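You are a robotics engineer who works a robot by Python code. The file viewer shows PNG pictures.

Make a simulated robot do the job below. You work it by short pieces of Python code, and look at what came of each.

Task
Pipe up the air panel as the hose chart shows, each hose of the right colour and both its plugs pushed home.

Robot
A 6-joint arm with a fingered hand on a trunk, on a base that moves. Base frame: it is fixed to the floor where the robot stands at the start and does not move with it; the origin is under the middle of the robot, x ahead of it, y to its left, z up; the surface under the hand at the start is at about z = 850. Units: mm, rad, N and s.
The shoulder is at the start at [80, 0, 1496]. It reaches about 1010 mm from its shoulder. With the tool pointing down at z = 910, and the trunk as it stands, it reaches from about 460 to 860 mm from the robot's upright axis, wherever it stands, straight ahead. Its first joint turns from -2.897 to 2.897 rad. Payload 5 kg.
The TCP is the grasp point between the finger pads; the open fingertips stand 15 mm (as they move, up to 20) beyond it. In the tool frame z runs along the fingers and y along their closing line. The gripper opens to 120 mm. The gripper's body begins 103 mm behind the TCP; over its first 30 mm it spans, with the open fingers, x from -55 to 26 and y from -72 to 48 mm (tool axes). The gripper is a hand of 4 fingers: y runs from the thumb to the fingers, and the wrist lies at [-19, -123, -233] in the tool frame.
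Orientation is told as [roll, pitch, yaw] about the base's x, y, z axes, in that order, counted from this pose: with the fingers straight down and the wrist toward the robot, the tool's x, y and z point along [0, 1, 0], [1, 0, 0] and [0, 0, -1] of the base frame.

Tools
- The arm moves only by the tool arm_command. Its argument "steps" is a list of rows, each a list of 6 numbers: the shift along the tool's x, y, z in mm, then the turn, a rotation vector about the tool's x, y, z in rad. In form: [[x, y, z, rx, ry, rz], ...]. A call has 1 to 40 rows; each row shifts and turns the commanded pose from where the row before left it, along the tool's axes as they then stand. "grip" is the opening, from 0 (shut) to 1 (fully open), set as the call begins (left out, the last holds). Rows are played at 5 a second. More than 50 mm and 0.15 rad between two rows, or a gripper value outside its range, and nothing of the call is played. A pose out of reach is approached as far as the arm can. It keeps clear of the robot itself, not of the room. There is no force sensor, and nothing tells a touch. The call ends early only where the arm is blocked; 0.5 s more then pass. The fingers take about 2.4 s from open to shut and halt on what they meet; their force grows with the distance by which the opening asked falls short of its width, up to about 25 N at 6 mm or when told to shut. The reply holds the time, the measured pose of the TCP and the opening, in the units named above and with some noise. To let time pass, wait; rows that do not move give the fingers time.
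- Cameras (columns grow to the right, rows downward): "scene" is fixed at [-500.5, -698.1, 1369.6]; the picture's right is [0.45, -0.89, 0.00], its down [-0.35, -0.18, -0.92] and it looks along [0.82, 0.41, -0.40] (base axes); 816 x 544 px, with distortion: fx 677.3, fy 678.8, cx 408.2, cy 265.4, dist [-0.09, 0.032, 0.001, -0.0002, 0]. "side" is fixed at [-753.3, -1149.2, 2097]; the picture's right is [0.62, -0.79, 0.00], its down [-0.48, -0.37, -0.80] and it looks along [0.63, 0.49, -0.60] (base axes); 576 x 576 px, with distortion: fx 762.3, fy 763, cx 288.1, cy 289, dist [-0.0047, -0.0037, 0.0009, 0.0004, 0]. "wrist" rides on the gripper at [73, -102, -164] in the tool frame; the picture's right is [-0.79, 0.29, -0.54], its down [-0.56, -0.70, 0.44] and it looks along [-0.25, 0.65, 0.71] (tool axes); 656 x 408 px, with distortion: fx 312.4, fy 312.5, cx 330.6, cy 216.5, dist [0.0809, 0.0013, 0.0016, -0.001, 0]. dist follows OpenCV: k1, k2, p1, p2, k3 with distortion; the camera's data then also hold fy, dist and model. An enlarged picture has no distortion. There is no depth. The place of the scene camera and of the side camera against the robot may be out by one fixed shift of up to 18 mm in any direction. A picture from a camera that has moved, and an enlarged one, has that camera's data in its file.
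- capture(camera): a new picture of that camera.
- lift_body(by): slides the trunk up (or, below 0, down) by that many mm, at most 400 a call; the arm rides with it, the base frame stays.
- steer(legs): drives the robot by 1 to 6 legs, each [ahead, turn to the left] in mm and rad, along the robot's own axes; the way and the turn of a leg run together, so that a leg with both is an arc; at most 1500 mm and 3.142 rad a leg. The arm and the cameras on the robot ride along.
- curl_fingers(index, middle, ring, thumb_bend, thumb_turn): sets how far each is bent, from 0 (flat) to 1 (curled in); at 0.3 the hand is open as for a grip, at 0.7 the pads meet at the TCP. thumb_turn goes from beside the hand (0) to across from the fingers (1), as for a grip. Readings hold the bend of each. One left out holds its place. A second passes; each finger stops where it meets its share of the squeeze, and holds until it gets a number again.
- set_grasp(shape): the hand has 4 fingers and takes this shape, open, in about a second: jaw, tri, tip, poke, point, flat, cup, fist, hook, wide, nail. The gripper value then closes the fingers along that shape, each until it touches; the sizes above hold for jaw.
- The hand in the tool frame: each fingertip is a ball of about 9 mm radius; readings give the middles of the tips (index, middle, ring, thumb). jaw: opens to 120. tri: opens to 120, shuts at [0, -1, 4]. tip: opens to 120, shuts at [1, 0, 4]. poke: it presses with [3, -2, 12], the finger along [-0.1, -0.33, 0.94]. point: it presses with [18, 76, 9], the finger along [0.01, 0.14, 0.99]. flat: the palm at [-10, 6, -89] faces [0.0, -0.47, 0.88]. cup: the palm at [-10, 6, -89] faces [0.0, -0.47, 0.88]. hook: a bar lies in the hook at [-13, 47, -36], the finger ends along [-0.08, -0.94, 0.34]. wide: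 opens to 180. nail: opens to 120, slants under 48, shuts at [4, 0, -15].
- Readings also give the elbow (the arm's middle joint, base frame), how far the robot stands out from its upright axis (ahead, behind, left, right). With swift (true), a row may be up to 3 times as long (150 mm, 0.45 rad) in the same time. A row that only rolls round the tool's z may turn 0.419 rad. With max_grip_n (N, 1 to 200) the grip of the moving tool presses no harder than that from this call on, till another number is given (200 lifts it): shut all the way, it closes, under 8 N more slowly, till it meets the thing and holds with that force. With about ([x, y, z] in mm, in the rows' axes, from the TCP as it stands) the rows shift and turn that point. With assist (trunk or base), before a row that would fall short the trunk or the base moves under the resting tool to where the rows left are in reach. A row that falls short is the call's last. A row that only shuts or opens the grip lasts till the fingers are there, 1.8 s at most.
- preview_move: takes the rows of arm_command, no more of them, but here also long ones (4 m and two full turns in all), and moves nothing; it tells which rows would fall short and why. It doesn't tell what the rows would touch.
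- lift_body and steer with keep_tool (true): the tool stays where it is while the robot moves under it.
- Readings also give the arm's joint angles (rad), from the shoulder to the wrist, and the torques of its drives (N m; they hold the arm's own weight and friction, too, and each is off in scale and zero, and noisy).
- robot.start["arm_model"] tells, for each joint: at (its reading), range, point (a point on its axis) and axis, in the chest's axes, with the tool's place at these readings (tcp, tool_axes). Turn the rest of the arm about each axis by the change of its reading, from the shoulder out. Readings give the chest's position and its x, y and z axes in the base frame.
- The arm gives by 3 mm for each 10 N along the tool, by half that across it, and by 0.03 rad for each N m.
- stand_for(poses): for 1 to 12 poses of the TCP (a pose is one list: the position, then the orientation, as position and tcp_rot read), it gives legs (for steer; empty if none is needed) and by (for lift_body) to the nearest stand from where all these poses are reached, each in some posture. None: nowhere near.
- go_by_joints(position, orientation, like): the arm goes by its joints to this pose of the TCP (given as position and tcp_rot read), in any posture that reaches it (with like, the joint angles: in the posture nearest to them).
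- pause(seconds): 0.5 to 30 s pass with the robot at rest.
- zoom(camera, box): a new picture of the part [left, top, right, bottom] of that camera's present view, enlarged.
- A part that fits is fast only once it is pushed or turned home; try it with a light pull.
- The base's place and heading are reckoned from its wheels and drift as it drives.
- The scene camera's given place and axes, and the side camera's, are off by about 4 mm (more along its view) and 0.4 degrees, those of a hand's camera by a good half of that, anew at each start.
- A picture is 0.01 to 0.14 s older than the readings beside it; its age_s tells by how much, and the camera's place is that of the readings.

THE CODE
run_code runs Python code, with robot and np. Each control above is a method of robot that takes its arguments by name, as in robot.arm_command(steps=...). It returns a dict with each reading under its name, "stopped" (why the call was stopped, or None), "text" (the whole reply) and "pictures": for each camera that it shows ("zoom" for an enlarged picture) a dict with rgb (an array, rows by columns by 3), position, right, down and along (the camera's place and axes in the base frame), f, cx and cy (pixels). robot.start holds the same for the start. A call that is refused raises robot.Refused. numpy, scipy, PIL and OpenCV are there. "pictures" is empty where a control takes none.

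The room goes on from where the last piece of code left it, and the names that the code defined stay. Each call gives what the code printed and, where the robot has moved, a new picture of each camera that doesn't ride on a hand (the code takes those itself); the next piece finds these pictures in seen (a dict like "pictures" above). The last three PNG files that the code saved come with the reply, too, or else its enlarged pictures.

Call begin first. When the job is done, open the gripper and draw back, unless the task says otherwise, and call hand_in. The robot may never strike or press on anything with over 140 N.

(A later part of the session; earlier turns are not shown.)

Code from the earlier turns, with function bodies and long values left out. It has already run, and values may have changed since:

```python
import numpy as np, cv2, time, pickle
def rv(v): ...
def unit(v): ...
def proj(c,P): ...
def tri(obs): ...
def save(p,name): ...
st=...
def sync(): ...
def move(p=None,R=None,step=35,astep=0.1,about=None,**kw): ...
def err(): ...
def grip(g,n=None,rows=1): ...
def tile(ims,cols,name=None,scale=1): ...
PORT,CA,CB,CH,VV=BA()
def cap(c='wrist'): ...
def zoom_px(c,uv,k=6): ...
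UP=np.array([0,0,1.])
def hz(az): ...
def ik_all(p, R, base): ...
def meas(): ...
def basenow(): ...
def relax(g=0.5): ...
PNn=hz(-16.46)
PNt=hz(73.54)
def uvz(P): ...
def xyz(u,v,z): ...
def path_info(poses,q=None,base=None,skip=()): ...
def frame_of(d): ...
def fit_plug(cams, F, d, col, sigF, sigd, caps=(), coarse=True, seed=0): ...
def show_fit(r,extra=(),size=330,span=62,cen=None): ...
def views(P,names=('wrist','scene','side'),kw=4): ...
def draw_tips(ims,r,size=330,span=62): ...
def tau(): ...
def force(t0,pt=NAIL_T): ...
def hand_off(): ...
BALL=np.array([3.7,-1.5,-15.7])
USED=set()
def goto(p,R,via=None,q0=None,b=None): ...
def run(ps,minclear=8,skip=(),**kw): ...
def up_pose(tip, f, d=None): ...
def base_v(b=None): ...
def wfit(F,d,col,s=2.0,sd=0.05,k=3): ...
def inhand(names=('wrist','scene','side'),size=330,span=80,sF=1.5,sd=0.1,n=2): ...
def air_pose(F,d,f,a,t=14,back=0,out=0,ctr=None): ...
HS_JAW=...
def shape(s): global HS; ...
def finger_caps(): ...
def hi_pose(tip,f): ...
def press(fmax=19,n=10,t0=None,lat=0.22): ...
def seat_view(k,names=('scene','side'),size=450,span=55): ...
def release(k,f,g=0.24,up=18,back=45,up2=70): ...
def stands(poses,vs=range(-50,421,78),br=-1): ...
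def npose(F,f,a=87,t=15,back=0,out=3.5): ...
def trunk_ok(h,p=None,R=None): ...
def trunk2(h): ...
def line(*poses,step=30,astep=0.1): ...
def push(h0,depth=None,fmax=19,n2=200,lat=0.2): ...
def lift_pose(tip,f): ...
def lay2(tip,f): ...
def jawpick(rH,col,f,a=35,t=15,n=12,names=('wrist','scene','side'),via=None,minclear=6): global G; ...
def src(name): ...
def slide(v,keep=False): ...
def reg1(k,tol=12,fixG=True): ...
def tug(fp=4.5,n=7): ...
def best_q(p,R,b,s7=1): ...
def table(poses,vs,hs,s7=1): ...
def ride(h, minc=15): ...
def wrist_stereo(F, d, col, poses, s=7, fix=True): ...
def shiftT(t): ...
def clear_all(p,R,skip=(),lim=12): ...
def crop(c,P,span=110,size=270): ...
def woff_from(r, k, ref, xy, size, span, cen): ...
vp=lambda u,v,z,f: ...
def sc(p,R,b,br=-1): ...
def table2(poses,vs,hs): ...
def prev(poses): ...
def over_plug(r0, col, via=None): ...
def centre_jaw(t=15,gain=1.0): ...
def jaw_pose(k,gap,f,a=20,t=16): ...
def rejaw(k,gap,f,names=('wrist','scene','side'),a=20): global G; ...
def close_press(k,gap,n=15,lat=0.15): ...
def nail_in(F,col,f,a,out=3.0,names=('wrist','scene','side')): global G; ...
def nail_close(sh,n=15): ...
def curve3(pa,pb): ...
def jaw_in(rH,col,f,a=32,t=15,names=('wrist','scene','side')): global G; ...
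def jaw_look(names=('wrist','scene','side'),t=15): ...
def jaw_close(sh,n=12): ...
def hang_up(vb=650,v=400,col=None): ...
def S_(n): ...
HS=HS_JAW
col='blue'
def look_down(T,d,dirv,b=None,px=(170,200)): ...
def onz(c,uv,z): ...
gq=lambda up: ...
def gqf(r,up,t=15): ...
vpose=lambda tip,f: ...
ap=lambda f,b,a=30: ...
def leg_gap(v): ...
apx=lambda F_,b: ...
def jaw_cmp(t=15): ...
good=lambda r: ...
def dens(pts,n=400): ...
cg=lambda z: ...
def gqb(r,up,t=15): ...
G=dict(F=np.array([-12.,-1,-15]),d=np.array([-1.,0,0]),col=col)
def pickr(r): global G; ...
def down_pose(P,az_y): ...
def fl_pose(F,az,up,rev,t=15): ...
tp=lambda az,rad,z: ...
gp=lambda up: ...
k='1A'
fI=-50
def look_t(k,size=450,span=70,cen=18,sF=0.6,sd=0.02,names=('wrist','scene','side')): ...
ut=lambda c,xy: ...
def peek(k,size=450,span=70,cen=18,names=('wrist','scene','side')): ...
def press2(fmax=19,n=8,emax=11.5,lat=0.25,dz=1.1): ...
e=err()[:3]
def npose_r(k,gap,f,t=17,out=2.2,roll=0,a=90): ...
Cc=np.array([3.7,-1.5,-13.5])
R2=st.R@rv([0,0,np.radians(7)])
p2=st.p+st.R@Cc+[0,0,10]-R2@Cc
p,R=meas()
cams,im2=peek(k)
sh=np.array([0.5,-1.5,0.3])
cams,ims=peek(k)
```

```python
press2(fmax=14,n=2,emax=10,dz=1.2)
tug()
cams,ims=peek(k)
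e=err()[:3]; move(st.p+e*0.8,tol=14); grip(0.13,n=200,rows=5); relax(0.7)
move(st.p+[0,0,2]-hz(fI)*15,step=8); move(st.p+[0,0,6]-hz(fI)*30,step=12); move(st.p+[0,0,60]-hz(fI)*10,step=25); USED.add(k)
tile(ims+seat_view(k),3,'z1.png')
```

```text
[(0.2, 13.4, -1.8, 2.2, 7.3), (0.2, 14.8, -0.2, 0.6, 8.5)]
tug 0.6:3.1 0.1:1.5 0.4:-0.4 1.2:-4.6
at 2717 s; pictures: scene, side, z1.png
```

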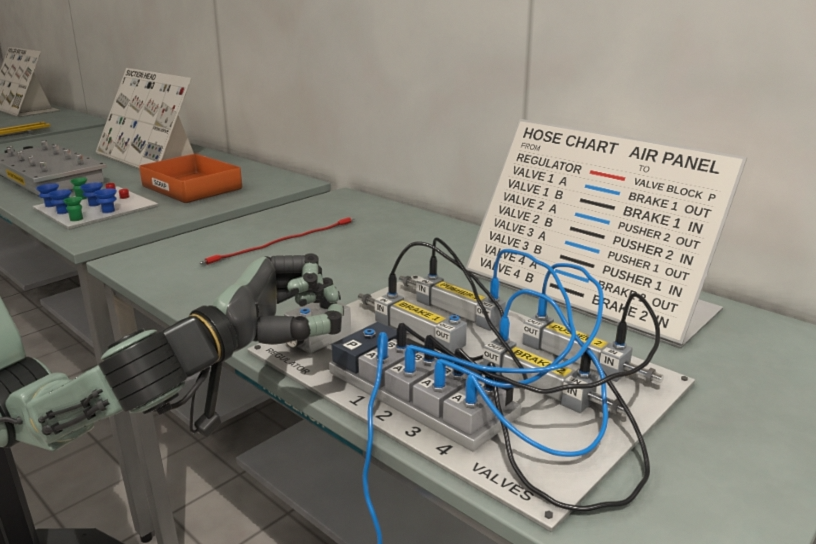

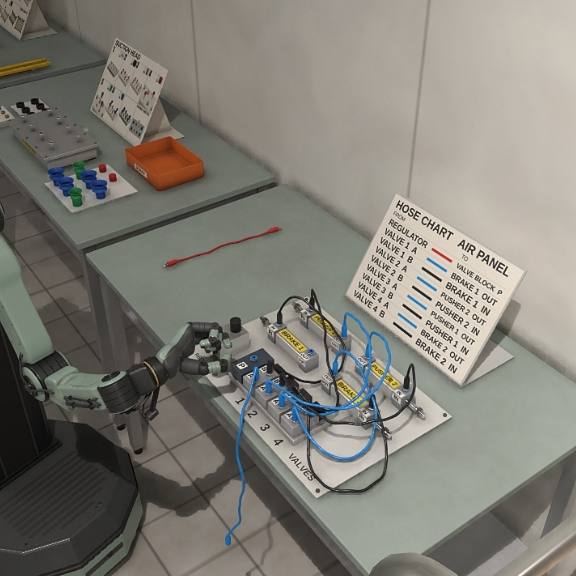

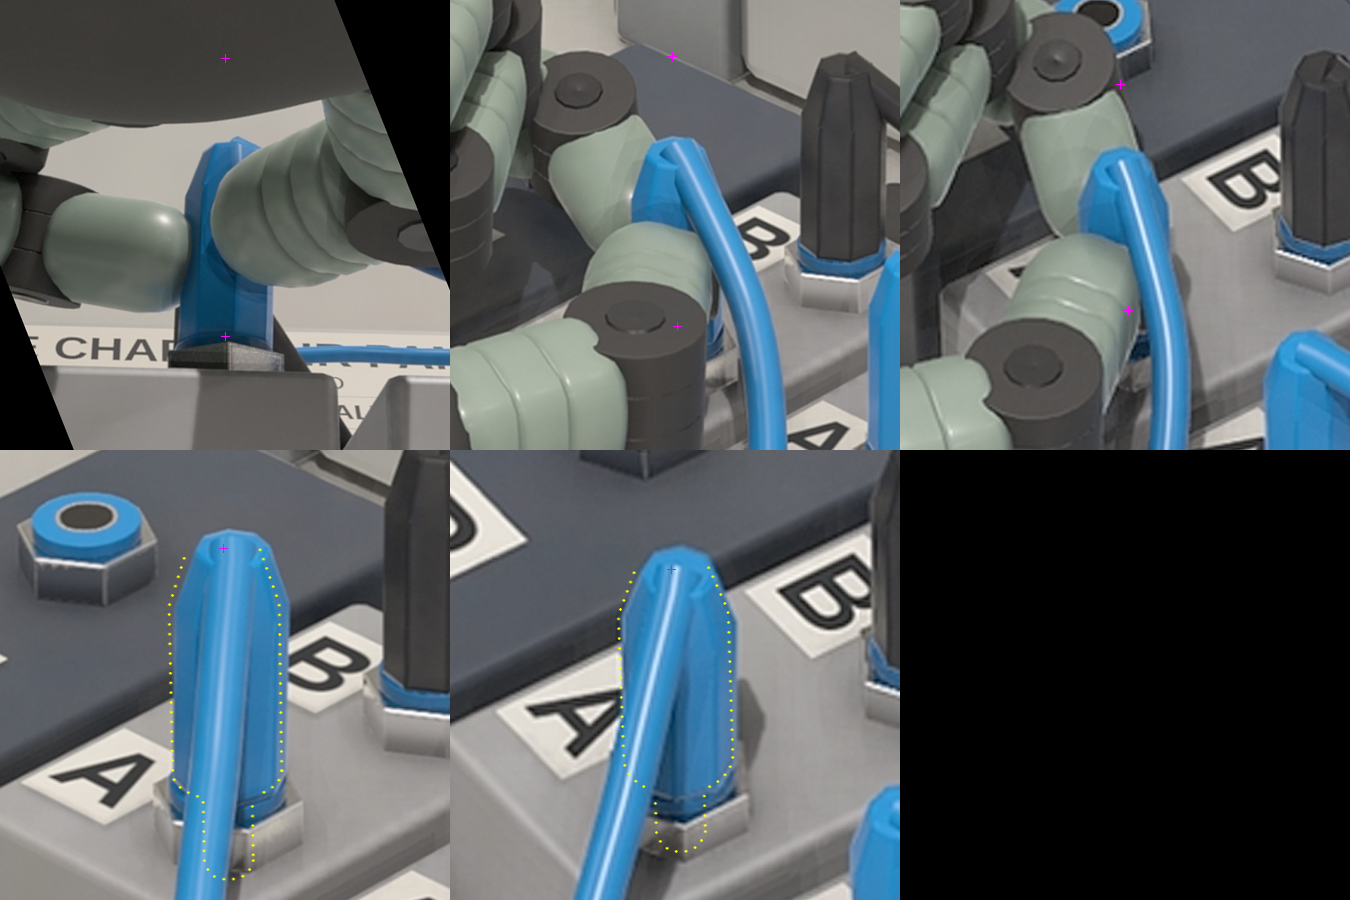

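```python
for n in ['jaw_pose','air_pose','jaw_in','jaw_cmp','jaw_look','jaw_close','hang_fit','wfit','wrist_stereo','lean_pose','up_pose','rejaw','close_press','apx','shape','look_down','down_pose']:
    try: S_(n)
    except Exception as e: print(n,e)
z1=zoom_px('side',(230,520),5); z2=zoom_px('side',(240,450),2.5)
tile([z1,z2],2,'z1.png')
```

```text
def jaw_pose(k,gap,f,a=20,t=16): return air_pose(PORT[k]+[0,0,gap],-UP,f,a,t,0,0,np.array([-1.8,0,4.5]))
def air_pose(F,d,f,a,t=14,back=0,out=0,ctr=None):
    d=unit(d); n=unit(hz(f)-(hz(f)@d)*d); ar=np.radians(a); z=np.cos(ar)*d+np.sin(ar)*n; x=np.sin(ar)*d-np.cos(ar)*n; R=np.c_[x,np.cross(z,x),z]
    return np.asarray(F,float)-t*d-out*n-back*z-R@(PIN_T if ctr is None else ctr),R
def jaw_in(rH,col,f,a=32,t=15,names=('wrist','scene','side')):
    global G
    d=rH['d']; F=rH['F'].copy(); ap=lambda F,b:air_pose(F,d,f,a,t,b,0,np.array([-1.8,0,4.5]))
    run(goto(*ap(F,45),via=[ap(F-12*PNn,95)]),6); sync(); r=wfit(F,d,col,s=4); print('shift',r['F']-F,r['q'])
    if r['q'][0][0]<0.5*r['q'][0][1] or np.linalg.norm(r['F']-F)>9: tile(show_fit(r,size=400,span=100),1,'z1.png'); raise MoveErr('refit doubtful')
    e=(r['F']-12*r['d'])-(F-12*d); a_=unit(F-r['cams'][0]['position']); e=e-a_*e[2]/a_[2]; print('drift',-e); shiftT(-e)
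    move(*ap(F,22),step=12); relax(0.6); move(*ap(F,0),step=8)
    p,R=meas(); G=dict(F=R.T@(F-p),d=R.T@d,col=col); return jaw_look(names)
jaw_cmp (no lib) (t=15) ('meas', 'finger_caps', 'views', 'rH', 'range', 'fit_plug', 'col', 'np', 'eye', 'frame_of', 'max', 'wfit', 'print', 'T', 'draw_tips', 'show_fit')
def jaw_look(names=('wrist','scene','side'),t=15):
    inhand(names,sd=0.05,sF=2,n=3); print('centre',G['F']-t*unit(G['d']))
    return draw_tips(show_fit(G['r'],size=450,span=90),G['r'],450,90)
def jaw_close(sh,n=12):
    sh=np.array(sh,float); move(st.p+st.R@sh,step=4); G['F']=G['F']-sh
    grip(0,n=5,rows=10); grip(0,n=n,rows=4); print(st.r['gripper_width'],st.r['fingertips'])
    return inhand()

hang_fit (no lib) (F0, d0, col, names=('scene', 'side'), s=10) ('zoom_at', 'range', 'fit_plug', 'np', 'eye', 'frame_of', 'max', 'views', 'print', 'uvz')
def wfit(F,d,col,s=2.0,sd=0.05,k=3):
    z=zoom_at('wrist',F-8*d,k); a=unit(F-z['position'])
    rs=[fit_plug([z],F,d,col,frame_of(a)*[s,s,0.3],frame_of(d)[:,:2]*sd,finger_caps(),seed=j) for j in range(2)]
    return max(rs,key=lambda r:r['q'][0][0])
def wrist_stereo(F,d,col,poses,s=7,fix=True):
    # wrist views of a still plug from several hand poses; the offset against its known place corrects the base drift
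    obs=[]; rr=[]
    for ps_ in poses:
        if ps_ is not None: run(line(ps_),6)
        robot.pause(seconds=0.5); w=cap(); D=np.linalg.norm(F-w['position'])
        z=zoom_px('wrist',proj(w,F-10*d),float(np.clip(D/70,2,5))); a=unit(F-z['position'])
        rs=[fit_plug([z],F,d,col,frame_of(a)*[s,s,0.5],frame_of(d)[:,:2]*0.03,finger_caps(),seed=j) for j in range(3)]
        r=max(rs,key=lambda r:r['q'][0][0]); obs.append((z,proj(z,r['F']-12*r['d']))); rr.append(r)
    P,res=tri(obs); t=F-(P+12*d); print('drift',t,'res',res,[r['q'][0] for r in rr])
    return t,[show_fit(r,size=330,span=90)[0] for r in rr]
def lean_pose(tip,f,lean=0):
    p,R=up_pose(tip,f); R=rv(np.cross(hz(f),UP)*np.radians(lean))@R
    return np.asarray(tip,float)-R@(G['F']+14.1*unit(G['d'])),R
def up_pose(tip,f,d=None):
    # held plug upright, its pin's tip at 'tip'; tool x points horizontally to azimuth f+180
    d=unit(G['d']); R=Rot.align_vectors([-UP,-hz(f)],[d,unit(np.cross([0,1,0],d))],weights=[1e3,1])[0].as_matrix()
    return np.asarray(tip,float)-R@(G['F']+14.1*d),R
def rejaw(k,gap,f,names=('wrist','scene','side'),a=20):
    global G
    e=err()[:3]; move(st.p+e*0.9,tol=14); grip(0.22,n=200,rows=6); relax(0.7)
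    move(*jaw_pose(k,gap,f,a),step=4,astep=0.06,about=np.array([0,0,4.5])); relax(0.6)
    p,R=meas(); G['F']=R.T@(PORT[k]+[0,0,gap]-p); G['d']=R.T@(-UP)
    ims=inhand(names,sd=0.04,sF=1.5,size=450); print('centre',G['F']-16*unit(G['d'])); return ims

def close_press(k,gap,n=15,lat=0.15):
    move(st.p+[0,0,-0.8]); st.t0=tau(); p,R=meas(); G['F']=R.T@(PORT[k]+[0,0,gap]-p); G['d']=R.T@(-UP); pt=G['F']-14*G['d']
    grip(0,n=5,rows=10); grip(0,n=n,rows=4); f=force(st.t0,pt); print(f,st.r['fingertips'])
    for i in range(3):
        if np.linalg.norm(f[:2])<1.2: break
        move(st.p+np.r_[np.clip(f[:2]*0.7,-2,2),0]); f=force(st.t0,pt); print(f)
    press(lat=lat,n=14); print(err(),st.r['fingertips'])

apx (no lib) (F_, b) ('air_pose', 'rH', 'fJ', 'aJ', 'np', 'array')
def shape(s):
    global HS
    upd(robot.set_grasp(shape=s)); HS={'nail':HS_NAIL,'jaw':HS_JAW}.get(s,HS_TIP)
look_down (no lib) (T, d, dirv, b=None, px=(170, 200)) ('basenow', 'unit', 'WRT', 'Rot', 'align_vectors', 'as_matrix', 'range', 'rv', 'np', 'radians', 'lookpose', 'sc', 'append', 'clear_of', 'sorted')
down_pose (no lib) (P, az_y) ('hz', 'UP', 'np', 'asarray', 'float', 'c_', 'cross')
at 2717 s; pictures: z1.png
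```

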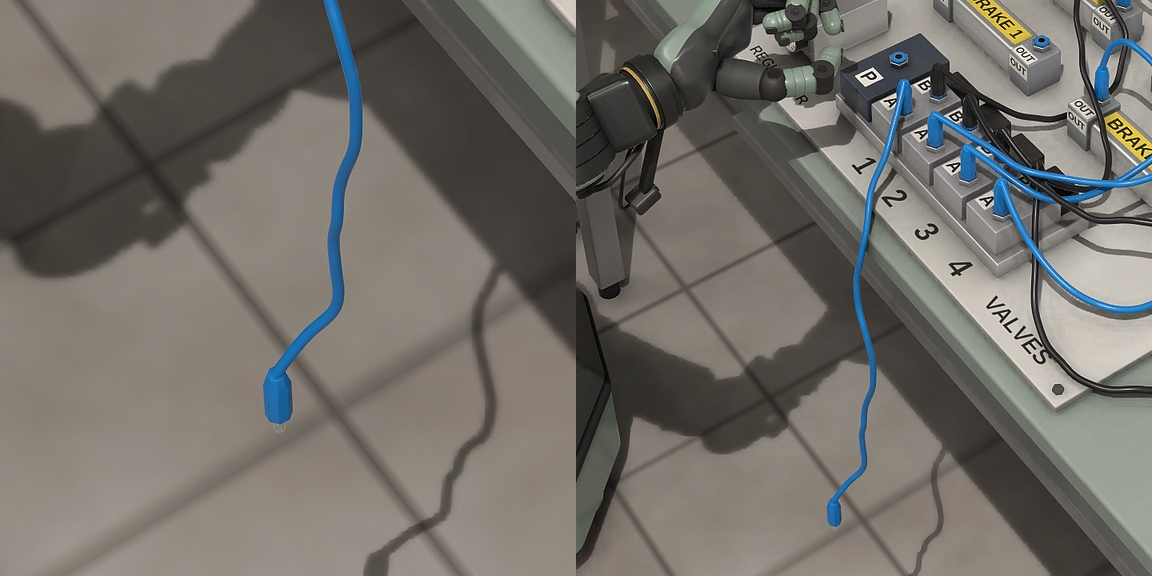

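```python
uvS=(279,420)
for z in (450,500,550,600,650):
    P=onz(z1,uvS,z); print(z,uvz(P),np.linalg.norm(P+[0,0,31]-(PORT['1A']+[0,0,31])))
w=cap(); print([proj(w,onz(z1,uvS,z)) for z in (500,550,600)])
save(w['rgb'],'z1.png'); print(uvz(st.p),basenow(),base_v())
```

```text
450 [-128.37  -46.77  450.  ] 484.7991606216349
500 [-144.58  -77.19  500.  ] 446.3301130743462
550 [-160.79 -107.61  550.  ] 413.24031638173244
600 [-177.   -138.04  600.  ] 386.9123852739643
650 [-193.21 -168.46  650.  ] 368.79733489045367
[array([6947.74, 1222.46]), array([5148.14,  419.45]), array([3924.65, -107.22])]
[ -34.95   21.7  1000.69] (np.float64(-33.86267421371228), np.float64(371.75525353656633), np.float64(-1.6039653720573703), np.float64(1222.4)) 602.1031663307132
at 2717 s; pictures: z1.png
```

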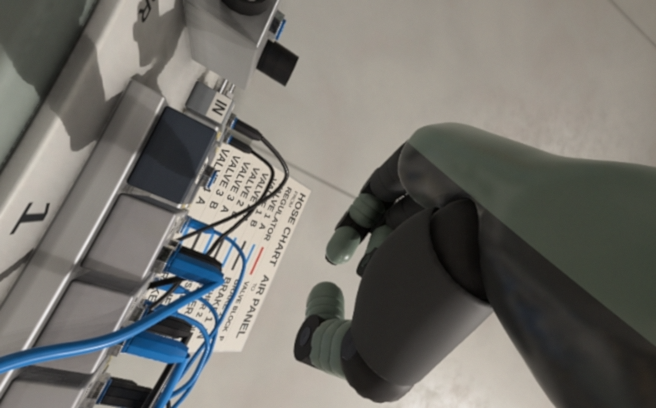

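```python
Fh=xyz(-138,-65,480)
HS_keep=HS; HS=HS_JAW
ap=lambda F,f,a,b=0:air_pose(F,-UP,f,a,15,b,0,np.array([-1.8,0,4.5]))
for f in (-35,-50,-65,-80):
    print('f',f,clear_all(*ap(Fh,f,30),lim=40)[:3])
    table2([ap(Fh,f,30),ap(Fh,f,30,90)],[280,330,380,430,480],[950,1050,1150,1250])
HS=HS_keep
```

```text
f -35 [('table', 10, 10.7), ('box5', 10, 18.7)]
         950   1050   1150   1250
280    -0.57  -0.45  -0.26  -0.04
330    -0.54  -0.42  -0.23  -0.01
380    -0.50  -0.37  -0.19  -0.00
430    -0.46  -0.33  -0.14  -0.08
480    -0.41  -0.27  -0.08  -9.00
f -50 [('table', 11, 9.0), ('box5', 11, 17.0)]
         950   1050   1150   1250
280    -0.44  -0.30  -0.10   0.06
330    -0.40  -0.26  -0.08   0.13
380    -0.37  -0.22  -0.04   0.16
430    -0.32  -0.18  -0.00   0.16
480    -0.28  -0.14   0.04   0.02
f -65 [('table', 21, 4.6), ('box5', 21, 12.6)]
         950   1050   1150   1250
280    -0.30  -0.11  -0.19  -0.17
330    -0.26  -0.08   0.04   0.05
380    -0.22  -0.05   0.14   0.29
430    -0.18  -0.02   0.17   0.37
480    -0.14   0.02   0.21   0.32
f -80 [('table', 21, -0.1), ('box5', 21, 7.9)]
         950   1050   1150   1250
280    -0.16  -0.32  -0.44  -0.39
330    -0.10  -0.06  -0.20  -0.18
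380    -0.07   0.15   0.05   0.06
430    -0.04   0.17   0.30   0.31
480     0.00   0.20   0.41   0.56
at 2717 s; pictures: none, as the robot has not moved
```

```python
run(line((xyz(-270,170,1010),st.R)))
shape('jaw'); grip(0.24,n=200,rows=6)
slide(425); trunk2(1250)
fJ,aJ=-60,30
tg=ap(Fh-45*PNn+20*PNt,fJ,aJ,130)
ps=goto(*tg,via=[air_pose(xyz(-240,0,760),-UP,fJ,50,15,0,0,np.array([-1.8,0,4.5]))]); i=path_info(ps); print(i)
print([tuple(int(x) for x in uvz(p)) for p,R in ps[::2]])
```

```text
{'ok': True, 'n': 10, 'q': array([ 0.66,  0.1 ,  0.  ,  2.19,  1.94, -1.86, -2.17]), 'jump': 0.08, 'clear': (81.2, '1A', 1, 0), 'score': 0.12}
[-60.0, 186.3, -1.745] None 
trunk 1250 (0.09, 204.8)
{'ok': False, 'i': 5, 'n': 15, 'q': array([ 0.6 , -0.04,  0.  ,  2.08,  1.36, -2.01, -2.4 ])}
[(-220, -15, 981), (-219, -21, 923), (-224, -19, 865), (-234, -7, 808), (-243, 3, 776), (-237, -6, 718), (-233, -5, 659), (-232, 2, 610)]
at 2726 s; pictures: scene, side
```

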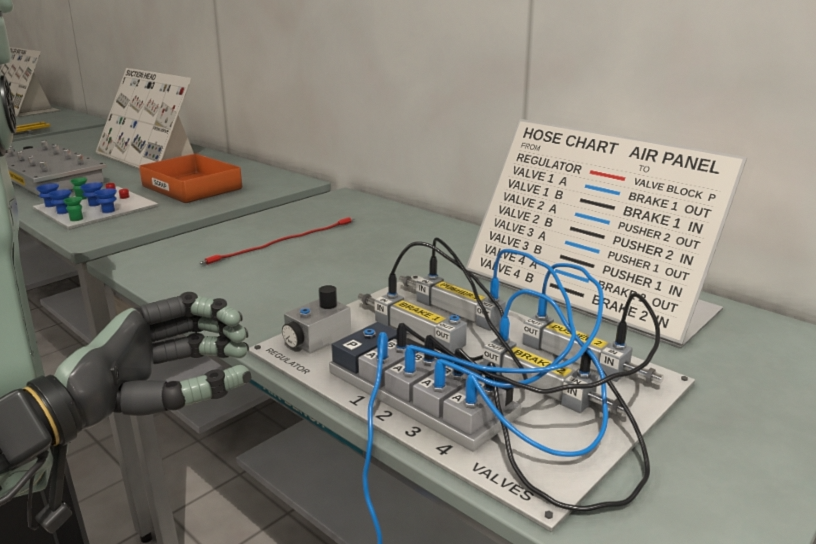

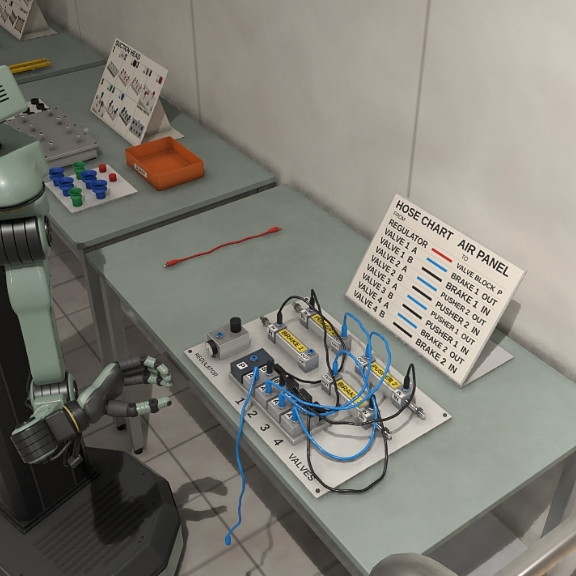

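```python
JC=np.array([-1.8,0,4.5])
for tg_f,back in ((-60,130),(-70,110),(-80,110)):
  tg=ap(Fh-45*PNn+10*PNt,tg_f,aJ,back); print(tg_f,sc(*tg,basenow()),ik_all(*tg,basenow())[0])
  for via in ([],[air_pose(xyz(-240,-60,800),-UP,-85,70,15,0,0,JC)]):
    ps=goto(*tg,via=via); i=path_info(ps); print('  ',{a:b for a,b in i.items() if a!='q'})
    print('  ',[tuple(int(x) for x in uvz(p)) for p,R in ps[::3]])
```

```text
-60 0.11 [ 0.38 -0.01  0.    1.63  0.79 -1.86 -2.54]
   {'ok': True, 'n': 15, 'margin': 0.12, 'jump': 0.08, 'clear': (88.8, 'table', 11, 9), 'sing': 1.86, 'score': 0.09}
   [(-219, -22, 984), (-210, -52, 903), (-207, -62, 814), (-210, -52, 726), (-223, -24, 643)]
   {'ok': True, 'n': 18, 'margin': 0.14, 'jump': 0.09, 'clear': (97.9, 'table', 21, 15), 'sing': 1.5, 'score': 0.0}
   [(-219, -22, 989), (-220, -51, 916), (-235, -57, 835), (-234, -53, 759), (-228, -40, 687), (-229, -18, 630)]
-70 0.29 [ 0.35 -0.07  0.    1.66  0.8  -1.69 -2.43]
   {'ok': True, 'n': 16, 'margin': 0.14, 'jump': 0.08, 'clear': (77.0, 'table', 21, 12), 'sing': 1.69, 'score': 0.11}
   [(-218, -23, 985), (-205, -55, 904), (-198, -65, 819), (-198, -58, 732), (-206, -33, 647), (-217, -7, 593)]
   {'ok': True, 'n': 17, 'margin': 0.17, 'jump': 0.09, 'clear': (80.5, 'table', 21, 16), 'sing': 1.5, 'score': 0.0}
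   [(-219, -22, 989), (-220, -51, 916), (-235, -57, 835), (-232, -53, 756), (-221, -39, 673), (-217, -13, 604)]
-80 0.17 [ 0.32 -0.16  0.    1.74  0.81 -1.54 -2.29]
   {'ok': True, 'n': 16, 'margin': 0.15, 'jump': 0.08, 'clear': (66.1, 'table', 21, 12), 'sing': 1.54, 'score': 0.12}
   [(-216, -23, 984), (-200, -53, 904), (-190, -63, 820), (-189, -53, 732), (-196, -30, 652), (-209, -2, 593)]
   {'ok': True, 'n': 17, 'margin': 0.17, 'jump': 0.09, 'clear': (69.4, 'table', 21, 16), 'sing': 1.5, 'score': 0.0}
   [(-219, -22, 989), (-220, -51, 916), (-235, -57, 835), (-230, -52, 756), (-216, -34, 672), (-209, -3, 596)]
at 2726 s; pictures: none, as the robot has not moved
```

```python
fJ=-68
run(goto(*ap(Fh-45*PNn+10*PNt,fJ,aJ,110))); sync()
w=cap(); print(proj(w,Fh)); zS=zoom_px('side',(230,520),5)
tile([w,zS],2,'z1.png')
```

```text
{'ok': True, 'n': 16, 'q': array([ 0.35, -0.06,  0.  ,  1.64,  0.8 , -1.71, -2.46]), 'jump': 0.08, 'clear': (78.5, 'table', 11, 11), 'score': 0.1}
[278.21 312.73]
at 2730 s; pictures: scene, side, z1.png
```

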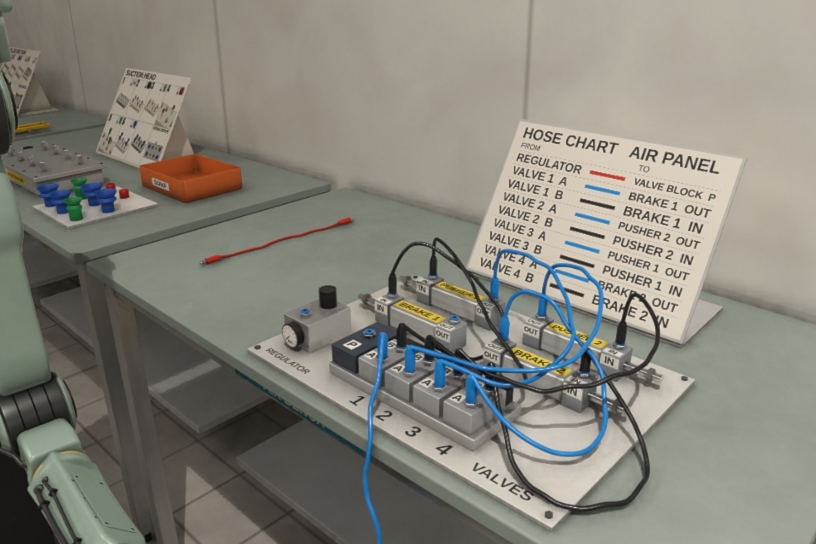

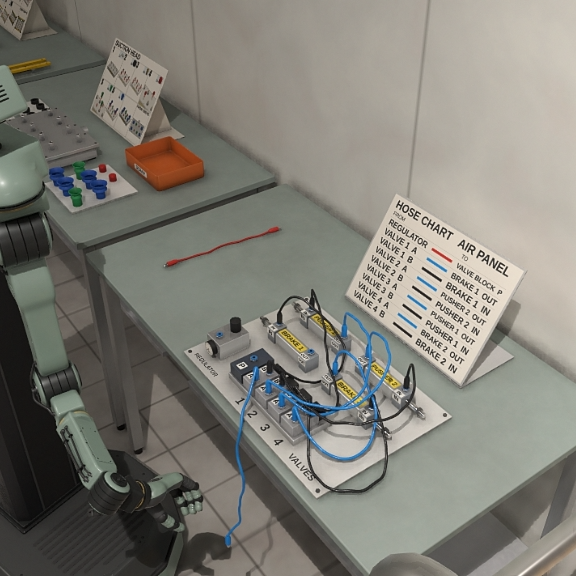

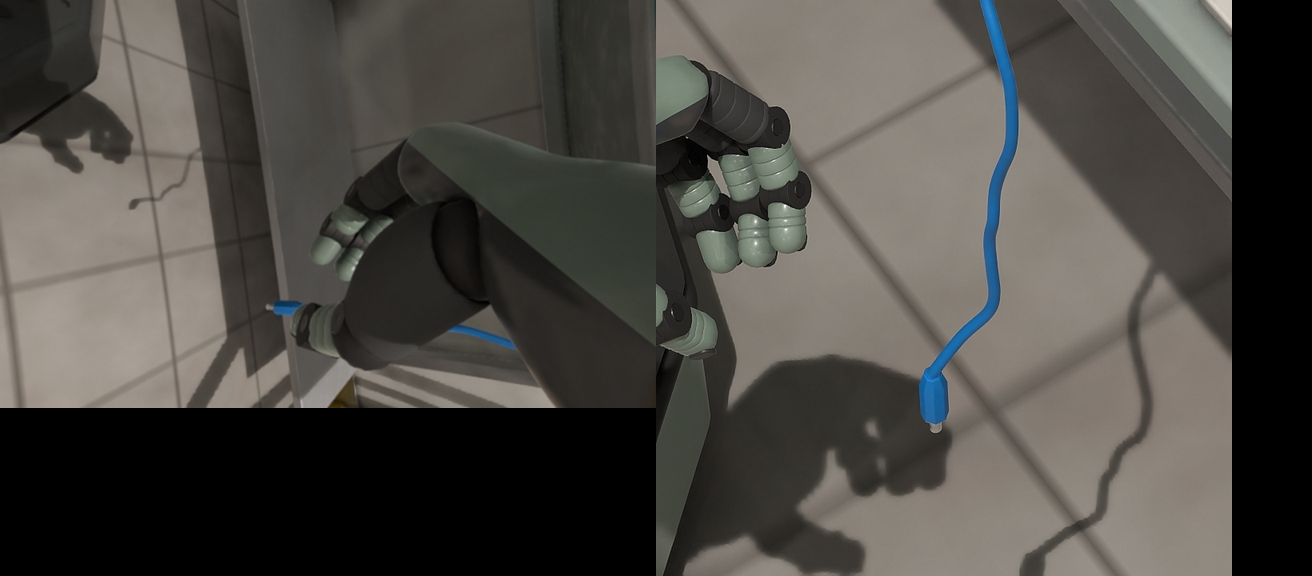

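```python
zw=zoom_px('wrist',(285,308),5)
P,res=tri([(w,(275,307.5)),(zS,(279,418))]); print(uvz(P),res)
rs=[fit_plug([zw,zS],P,-UP,col,np.eye(3)*3,frame_of(-UP)[:,:2]*0.08,finger_caps(),seed=j) for j in range(3)]
rH=max(rs,key=lambda r:sum(a-0.5*(b-a) for a,b in r['q'])); print(uvz(rH['F']),rH['d'],rH['q'])
ims=show_fit(rH,size=330,span=90)
F=rH['F'].copy(); d=rH['d'].copy()
apd=lambda F,b:air_pose(F,d,fJ,aJ,15,b,0,JC)
pa=apd(F-40*PNn+20*PNt+[0,0,20],90); pb=apd(F+[0,0,8],55)
print(path_info(line(pa,pb)))
t,im2=wrist_stereo(F,d,col,[None,pb],s=4)
tile(ims+im2,4,'z1.png')
```

```text
[-135.65  -60.66  474.53] [0.09 0.09]
[-135.53  -60.08  478.11] [-0.01  0.01 -1.  ] [(113, 126), (115, 119)]
{'ok': True, 'n': 4, 'q': array([ 0.17,  0.03,  0.  ,  1.43,  0.8 , -1.5 , -2.41]), 'margin': 0.32, 'jump': 0.09, 'clear': (16.6, 'table', 21, 3), 'sing': 1.5, 'score': 0.29}
{'ok': True, 'n': 3, 'q': array([ 0.17,  0.03,  0.  ,  1.43,  0.8 , -1.5 , -2.41]), 'jump': 0.07, 'clear': (16.6, 'table', 21, 2), 'score': 0.34}
drift [-2.4   2.29  2.83] res [0.34 0.34] [(125, 128), (136, 140)]
at 2732 s; pictures: scene, side, z1.png
```

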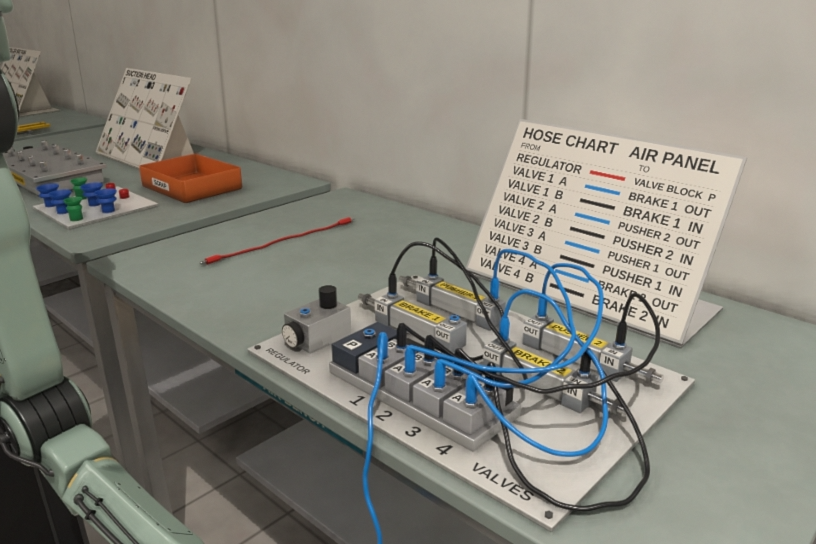

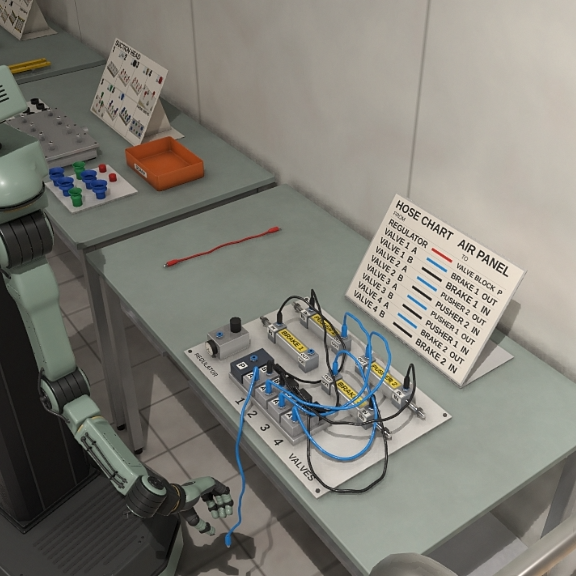

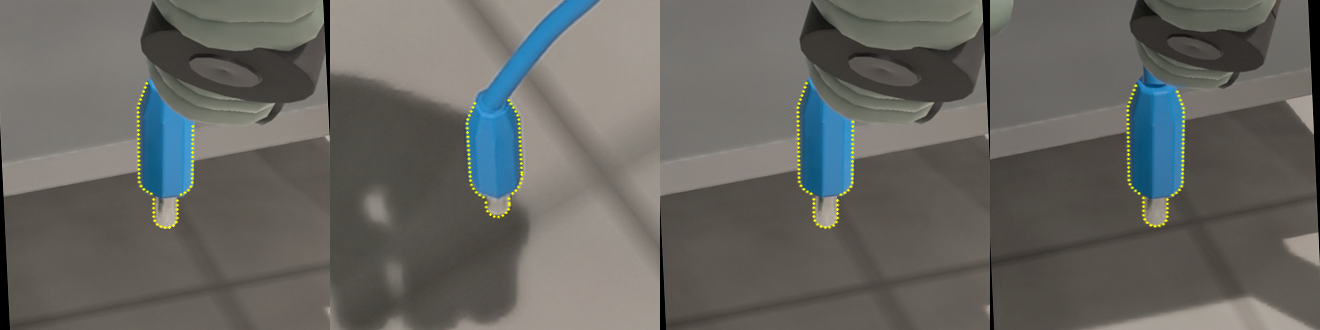

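```python
F=F-0.7*t; d=-UP.astype(float)
relax(0.6); move(*apd(F,25),step=12); relax(0.6)
t2,im2=wrist_stereo(F,d,col,[None],s=3) if False else (None,[])
r=wfit(F,d,col,s=3); print(r['F']-F,r['q'])
a_=unit(F-r['cams'][0]['position']); F=r['F'].copy()
move(*apd(F,0),step=8)
p,R=meas(); G=dict(F=R.T@(F-p),d=R.T@d,col=col); print('expect',G['F']-15*unit(G['d']))
ims=jaw_look(names=('wrist','side'))
ims+=jaw_look(names=('wrist',))
tile(ims,3,'z1.png'); print(st.r['fingertips'])
```

```text
[-0.2   0.74 -0.3 ] [(128, 134)]
expect [-2.95 -0.79  4.88]
G [ 3.96 -2.75 14.77] a 31.0 yaw -0.8 [(112, 116), (74, 97)] w 26.9
centre [-3.77 -2.56  1.92]
G [ 4.37 -3.33 13.89] a 30.9 yaw -0.4 [(114, 115)] w 26.9
centre [-3.32 -3.23  1.01]
[[7.5, 22.7, 5.4], [-13.6, 22.8, 4.7], [-34.9, 24.3, -0.2], [-0.1, -25.1, 4.6]]
at 2735 s; pictures: scene, side, z1.png
```

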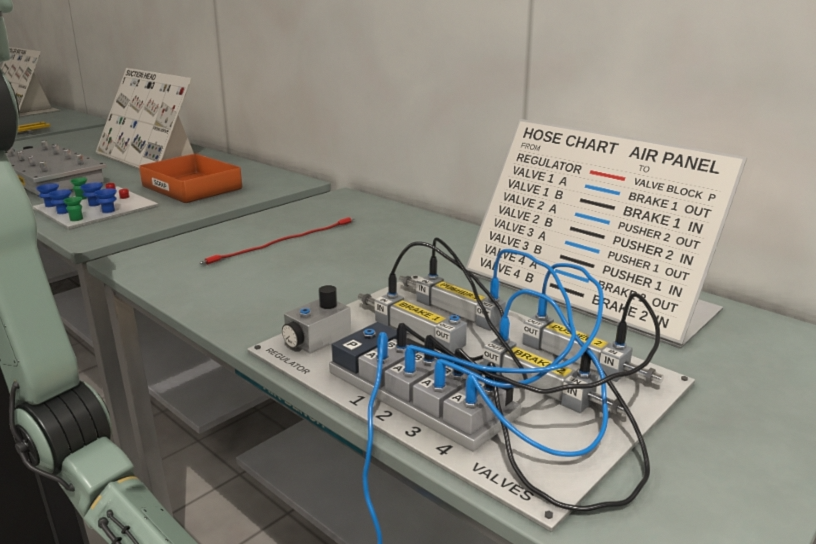

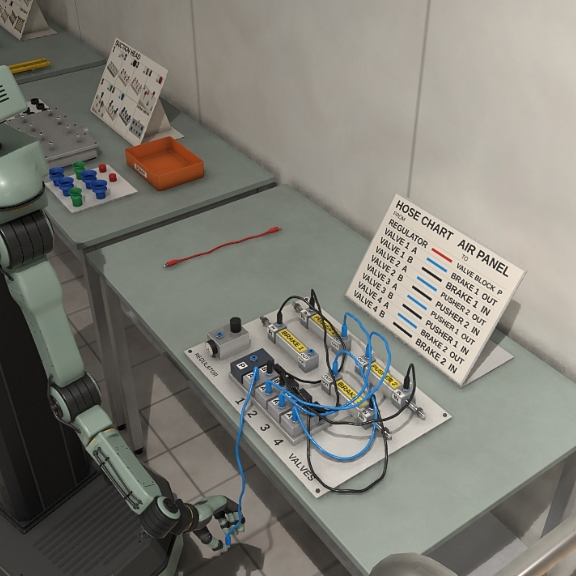

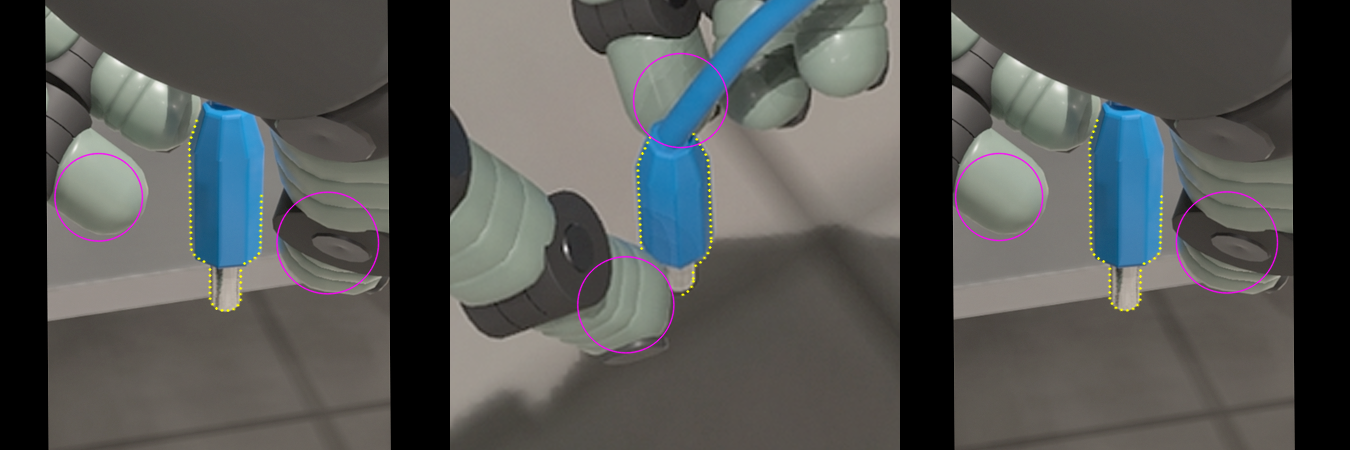

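```python
Gsave=dict(G)
dd=np.array([np.sin(np.radians(28)),0,np.cos(np.radians(28))]); G['F']=np.array([-1.2,0.5,4.5])+15*dd; G['d']=dd
k='B1OUT'; b=basenow()
bb=b[:3]+(1556,)
for P_ in [(-160,-60,800),(-170,-60,1000),(-150,-80,1100),(-60,-160,1100),(-60,-200,1130),(40,-150,1100),(100,-80,1080),(161,8,1040),(161,8,900)]:
    print(P_,' '.join('%d:%.2f'%(f,sc(*hi_pose(xyz(*P_),f),bb)) for f in (-70,-90,-110,-130,-150,-160,-170)))
print([(f,clear_all(*up_pose(PORT[k]-[0,0,14],f),skip=(k,),lim=10)) for f in (-140,-150,-160,-170,-180)])
S_('cur_f'); 
try: S_('hang_up')
except Exception as e: print(e)
```

```text
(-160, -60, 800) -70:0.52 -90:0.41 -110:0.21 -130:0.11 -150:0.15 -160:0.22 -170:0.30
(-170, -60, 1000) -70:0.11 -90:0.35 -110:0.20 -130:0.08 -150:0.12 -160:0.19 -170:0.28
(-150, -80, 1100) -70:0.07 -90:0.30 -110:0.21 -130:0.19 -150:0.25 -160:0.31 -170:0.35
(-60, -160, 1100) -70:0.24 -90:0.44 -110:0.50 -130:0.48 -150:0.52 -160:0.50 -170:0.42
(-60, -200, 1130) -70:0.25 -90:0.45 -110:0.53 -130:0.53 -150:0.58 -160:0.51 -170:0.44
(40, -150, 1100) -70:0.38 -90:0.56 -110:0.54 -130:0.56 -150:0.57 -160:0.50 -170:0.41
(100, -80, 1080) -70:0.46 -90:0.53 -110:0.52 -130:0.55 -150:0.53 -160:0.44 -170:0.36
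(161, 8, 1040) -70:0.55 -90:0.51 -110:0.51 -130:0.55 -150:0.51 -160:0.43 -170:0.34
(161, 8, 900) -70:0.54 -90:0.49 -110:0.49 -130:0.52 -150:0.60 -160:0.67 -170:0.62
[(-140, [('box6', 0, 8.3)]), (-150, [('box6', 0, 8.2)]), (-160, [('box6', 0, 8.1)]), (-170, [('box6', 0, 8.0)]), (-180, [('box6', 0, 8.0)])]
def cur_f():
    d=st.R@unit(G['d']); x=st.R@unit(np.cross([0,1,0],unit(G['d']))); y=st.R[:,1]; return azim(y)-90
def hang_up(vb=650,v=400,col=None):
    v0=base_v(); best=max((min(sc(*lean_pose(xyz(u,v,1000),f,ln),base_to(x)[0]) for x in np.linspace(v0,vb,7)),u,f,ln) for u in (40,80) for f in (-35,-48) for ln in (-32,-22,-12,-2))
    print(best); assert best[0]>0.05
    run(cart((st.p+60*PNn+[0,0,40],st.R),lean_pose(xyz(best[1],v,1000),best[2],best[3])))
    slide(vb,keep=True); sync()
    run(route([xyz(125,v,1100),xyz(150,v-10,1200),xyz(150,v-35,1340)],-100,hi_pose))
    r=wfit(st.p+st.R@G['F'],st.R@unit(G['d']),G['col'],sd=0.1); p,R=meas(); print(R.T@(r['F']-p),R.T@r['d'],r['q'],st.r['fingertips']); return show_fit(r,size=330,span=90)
at 2735 s; pictures: none, as the robot has not moved
```

```python
G['F']=np.array([-4.4,-1.6,3.5])+15*unit(Gsave['d']); G['d']=Gsave['d']
sh=np.array([-3.2,-2.1,-1.0]); move(st.p+st.R@sh,step=4); G['F']=G['F']-sh
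grip(0,n=5,rows=10); print(st.r['gripper_width'],st.r['fingertips'])
grip(0,n=10,rows=3); print(st.r['gripper_width'],st.r['fingertips'])
grip(0,n=5,rows=1)
ims=jaw_look(names=('wrist','side')); ims+=jaw_look(names=('wrist',))
tile(ims,3,'z1.png'); print(st.r['fingertips'])
```

```text
1.2 [[7.4, 9.3, 6.2], [-15.3, 10.5, 5.0], [-36.8, 3.9, 0.9], [0.2, -12.1, 3.4]]
0.1 [[8.1, 8.3, 5.5], [-15.3, 10.5, 5.0], [-36.1, 2.4, 1.3], [0.1, -10.4, 3.3]]
G [ 2.88  1.44 13.78] a 29.8 yaw 0.6 [(22, 52), (42, 73)] w 0.4
centre [-4.58  1.29  0.76]
G [ 2.25  0.94 12.99] a 30.3 yaw -1.7 [(30, 53)] w 0.4
centre [-5.32  1.39  0.04]
[[8.5, 6.2, 5.0], [-14.1, 11.4, 5.0], [-36.1, 2.4, 1.3], [0.1, -10.4, 3.3]]
at 2739 s; pictures: scene, side, z1.png
```

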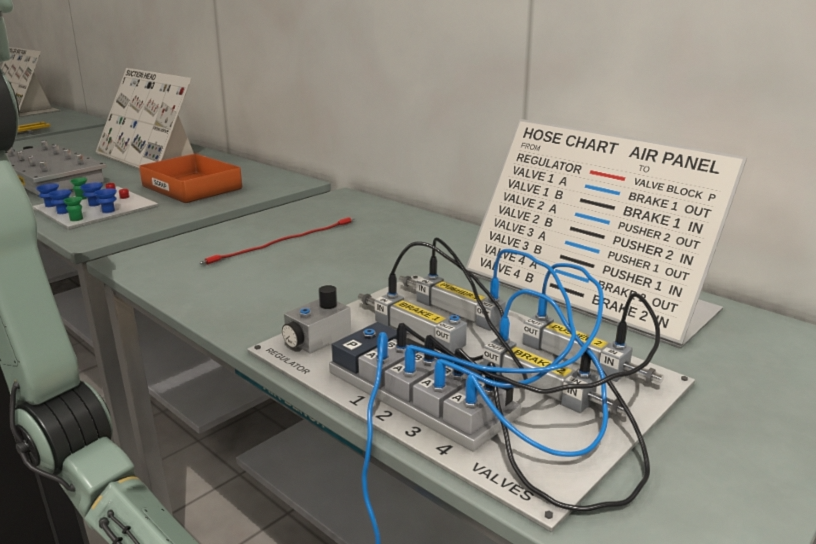

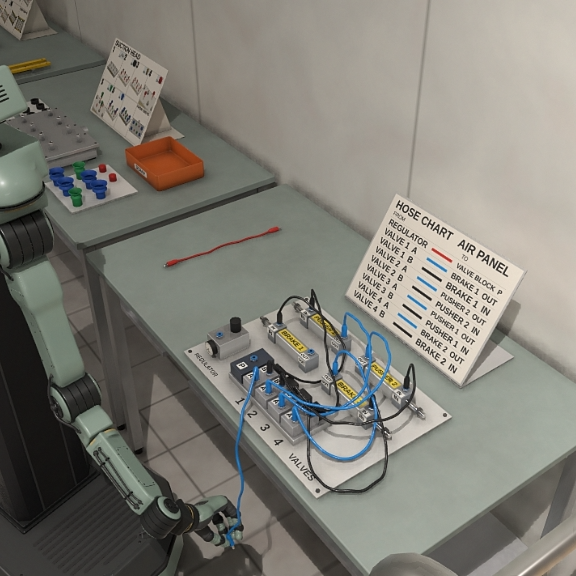

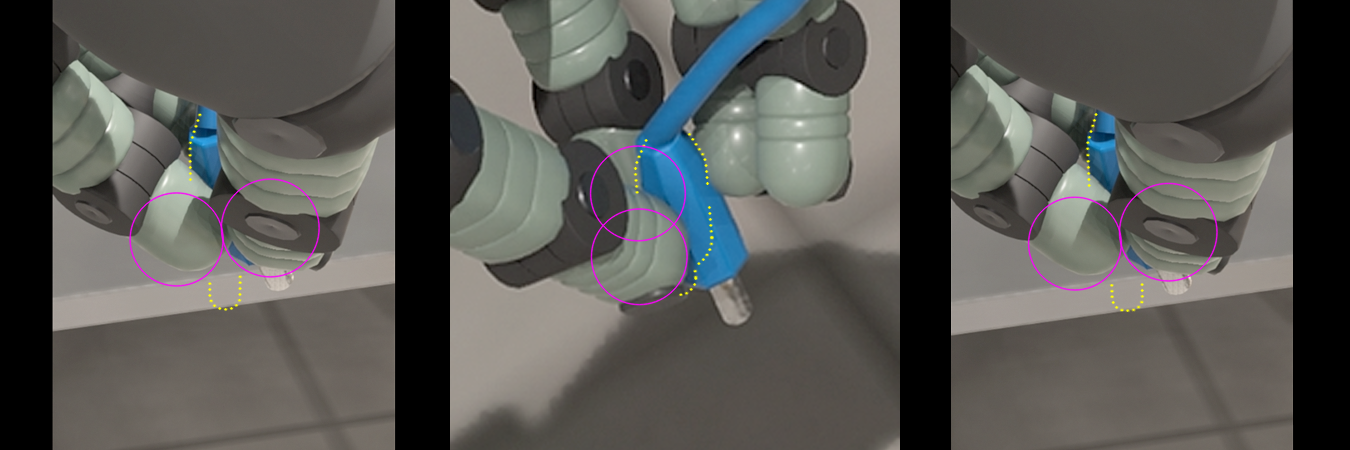

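```python
def refit_hand(names=('wrist','side'),angs=(-10,0,10,20),ts=(15,21),c0=(-4,0.5,4.5),size=450,span=90):
    p,R=meas(); cams=views(p+R@np.array([0,0,8.]),names); caps=finger_caps(); out=[]
    for a_ in angs:
        for t_ in ts:
            d=np.array([np.sin(np.radians(a_)),0,np.cos(np.radians(a_))]); Ft=np.array(c0)+t_*d
            r=fit_plug(cams,p+R@Ft,R@d,G['col'],np.eye(3)*2.0,frame_of(R@d)[:,:2]*0.09,caps,seed=len(out)); out.append(r)
    r=max(out,key=lambda r:sum(a-0.5*(b-a) for a,b in r['q'])); G['F']=R.T@(r['F']-p); G['d']=R.T@r['d']; G['r']=r; d=G['d']
    tt=(G['F'][2]-4.5)/d[2]; print('G',G['F'],'a %.1f yaw %.1f'%(np.degrees(np.arctan2(d[0],d[2])),np.degrees(np.arcsin(d[1]))),'t %.1f'%tt,'centre',G['F']-tt*d,r['q'],st.r['fingertips'])
    return draw_tips(show_fit(r,size=size,span=span),r,size,span)
tile(refit_hand(),2,'z1.png')
```

```text
G [-3.61 -0.37 18.75] a 9.8 yaw -5.5 t 14.5 centre [-6.08  1.03  4.5 ] [(19, 31), (87, 98)] [[8.5, 6.2, 5.0], [-14.1, 11.4, 5.0], [-36.1, 2.4, 1.3], [0.1, -10.4, 3.3]]
at 2739 s; pictures: z1.png
```

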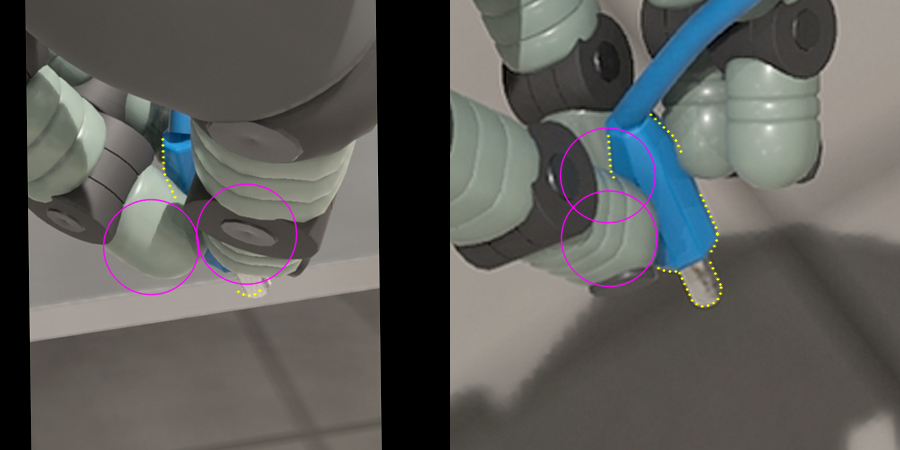

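```python
print({k_:v for k_,v in st.r.items() if k_ not in('text','pictures')})
grip(0.22,n=200,rows=6); print({k_:v for k_,v in st.r.items() if 'bend' in k_ or 'finger' in k_})
robot.pause(seconds=1.5)
aJ=20; p,R=meas(); Cw=p+R@np.array([-1.2,0.5,4.5]); F=Cw+15*(-UP)
tg=air_pose(F,-UP,fJ,aJ,15,0,0,np.array([-1.2,0.5,4.5])); print(clear_all(*tg,lim=20),sc(*tg,basenow()))
p,R=meas(); G['F']=R.T@(F-p); G['d']=R.T@(-UP)
ims=jaw_look(names=('wrist','side')); ims+=jaw_look(names=('wrist',))
tile(ims,3,'z1.png')
```

```text
{'stopped': None, 'time': 2739.5, 'position': [-55.6, -344.4, 494.4], 'tcp_rot': [-0.52, 0.001, 0.246], 'gripper_width': 0.4, 'shape': 'jaw', 'bend': [0.7, 0.68, 0.71, 0.7, 1.0], 'fingertips': [[8.5, 6.2, 5.0], [-14.1, 11.4, 5.0], [-36.1, 2.4, 1.3], [0.1, -10.4, 3.3]], 'joint angles': [0.134, 0.145, 0.0, 1.103, 0.836, -1.33, -2.552], 'joint torques': [0.04, 9.39, -0.41, 10.12, 1.35, -0.39, 0.15], 'elbow': [-105.9, 21.9, 848.7], "joints allow a turn about the tool's z of": [1.745, -0.873], 'trunk travel left (down, up)': [-530.0, 310.0], 'robot x, y, heading': [-60.0, 186.5, -1.745], 'stands out': [565.0, 296.0, 338.0, 338.0], 'chest position': [-59.3, 187.8, 1248.7], 'chest axes': [[-0.1758, -0.9844, 0.0], [0.9844, -0.1758, 0.0], [0.0, 0.0, 1.0]]}
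{'bend': [0.61, 0.61, 0.61, 0.61, 1.0], 'fingertips': [[7.0, 22.9, 4.3], [-15.2, 23.3, 5.0], [-36.5, 23.3, -0.2], [0.0, -22.4, 3.7]]}
[('table', 21, -6.3), ('box5', 21, 1.7)] 0.58
G [ 3.73  0.05 17.1 ] a 30.2 yaw -0.6 [(107, 115), (71, 99)] w 26.1
centre [-3.82  0.21  4.14]
G [ 4.2  -0.59 16.19] a 29.5 yaw -0.0 [(112, 115)] w 26.1
centre [-3.19 -0.58  3.14]
at 2743 s; pictures: scene, side, z1.png
```

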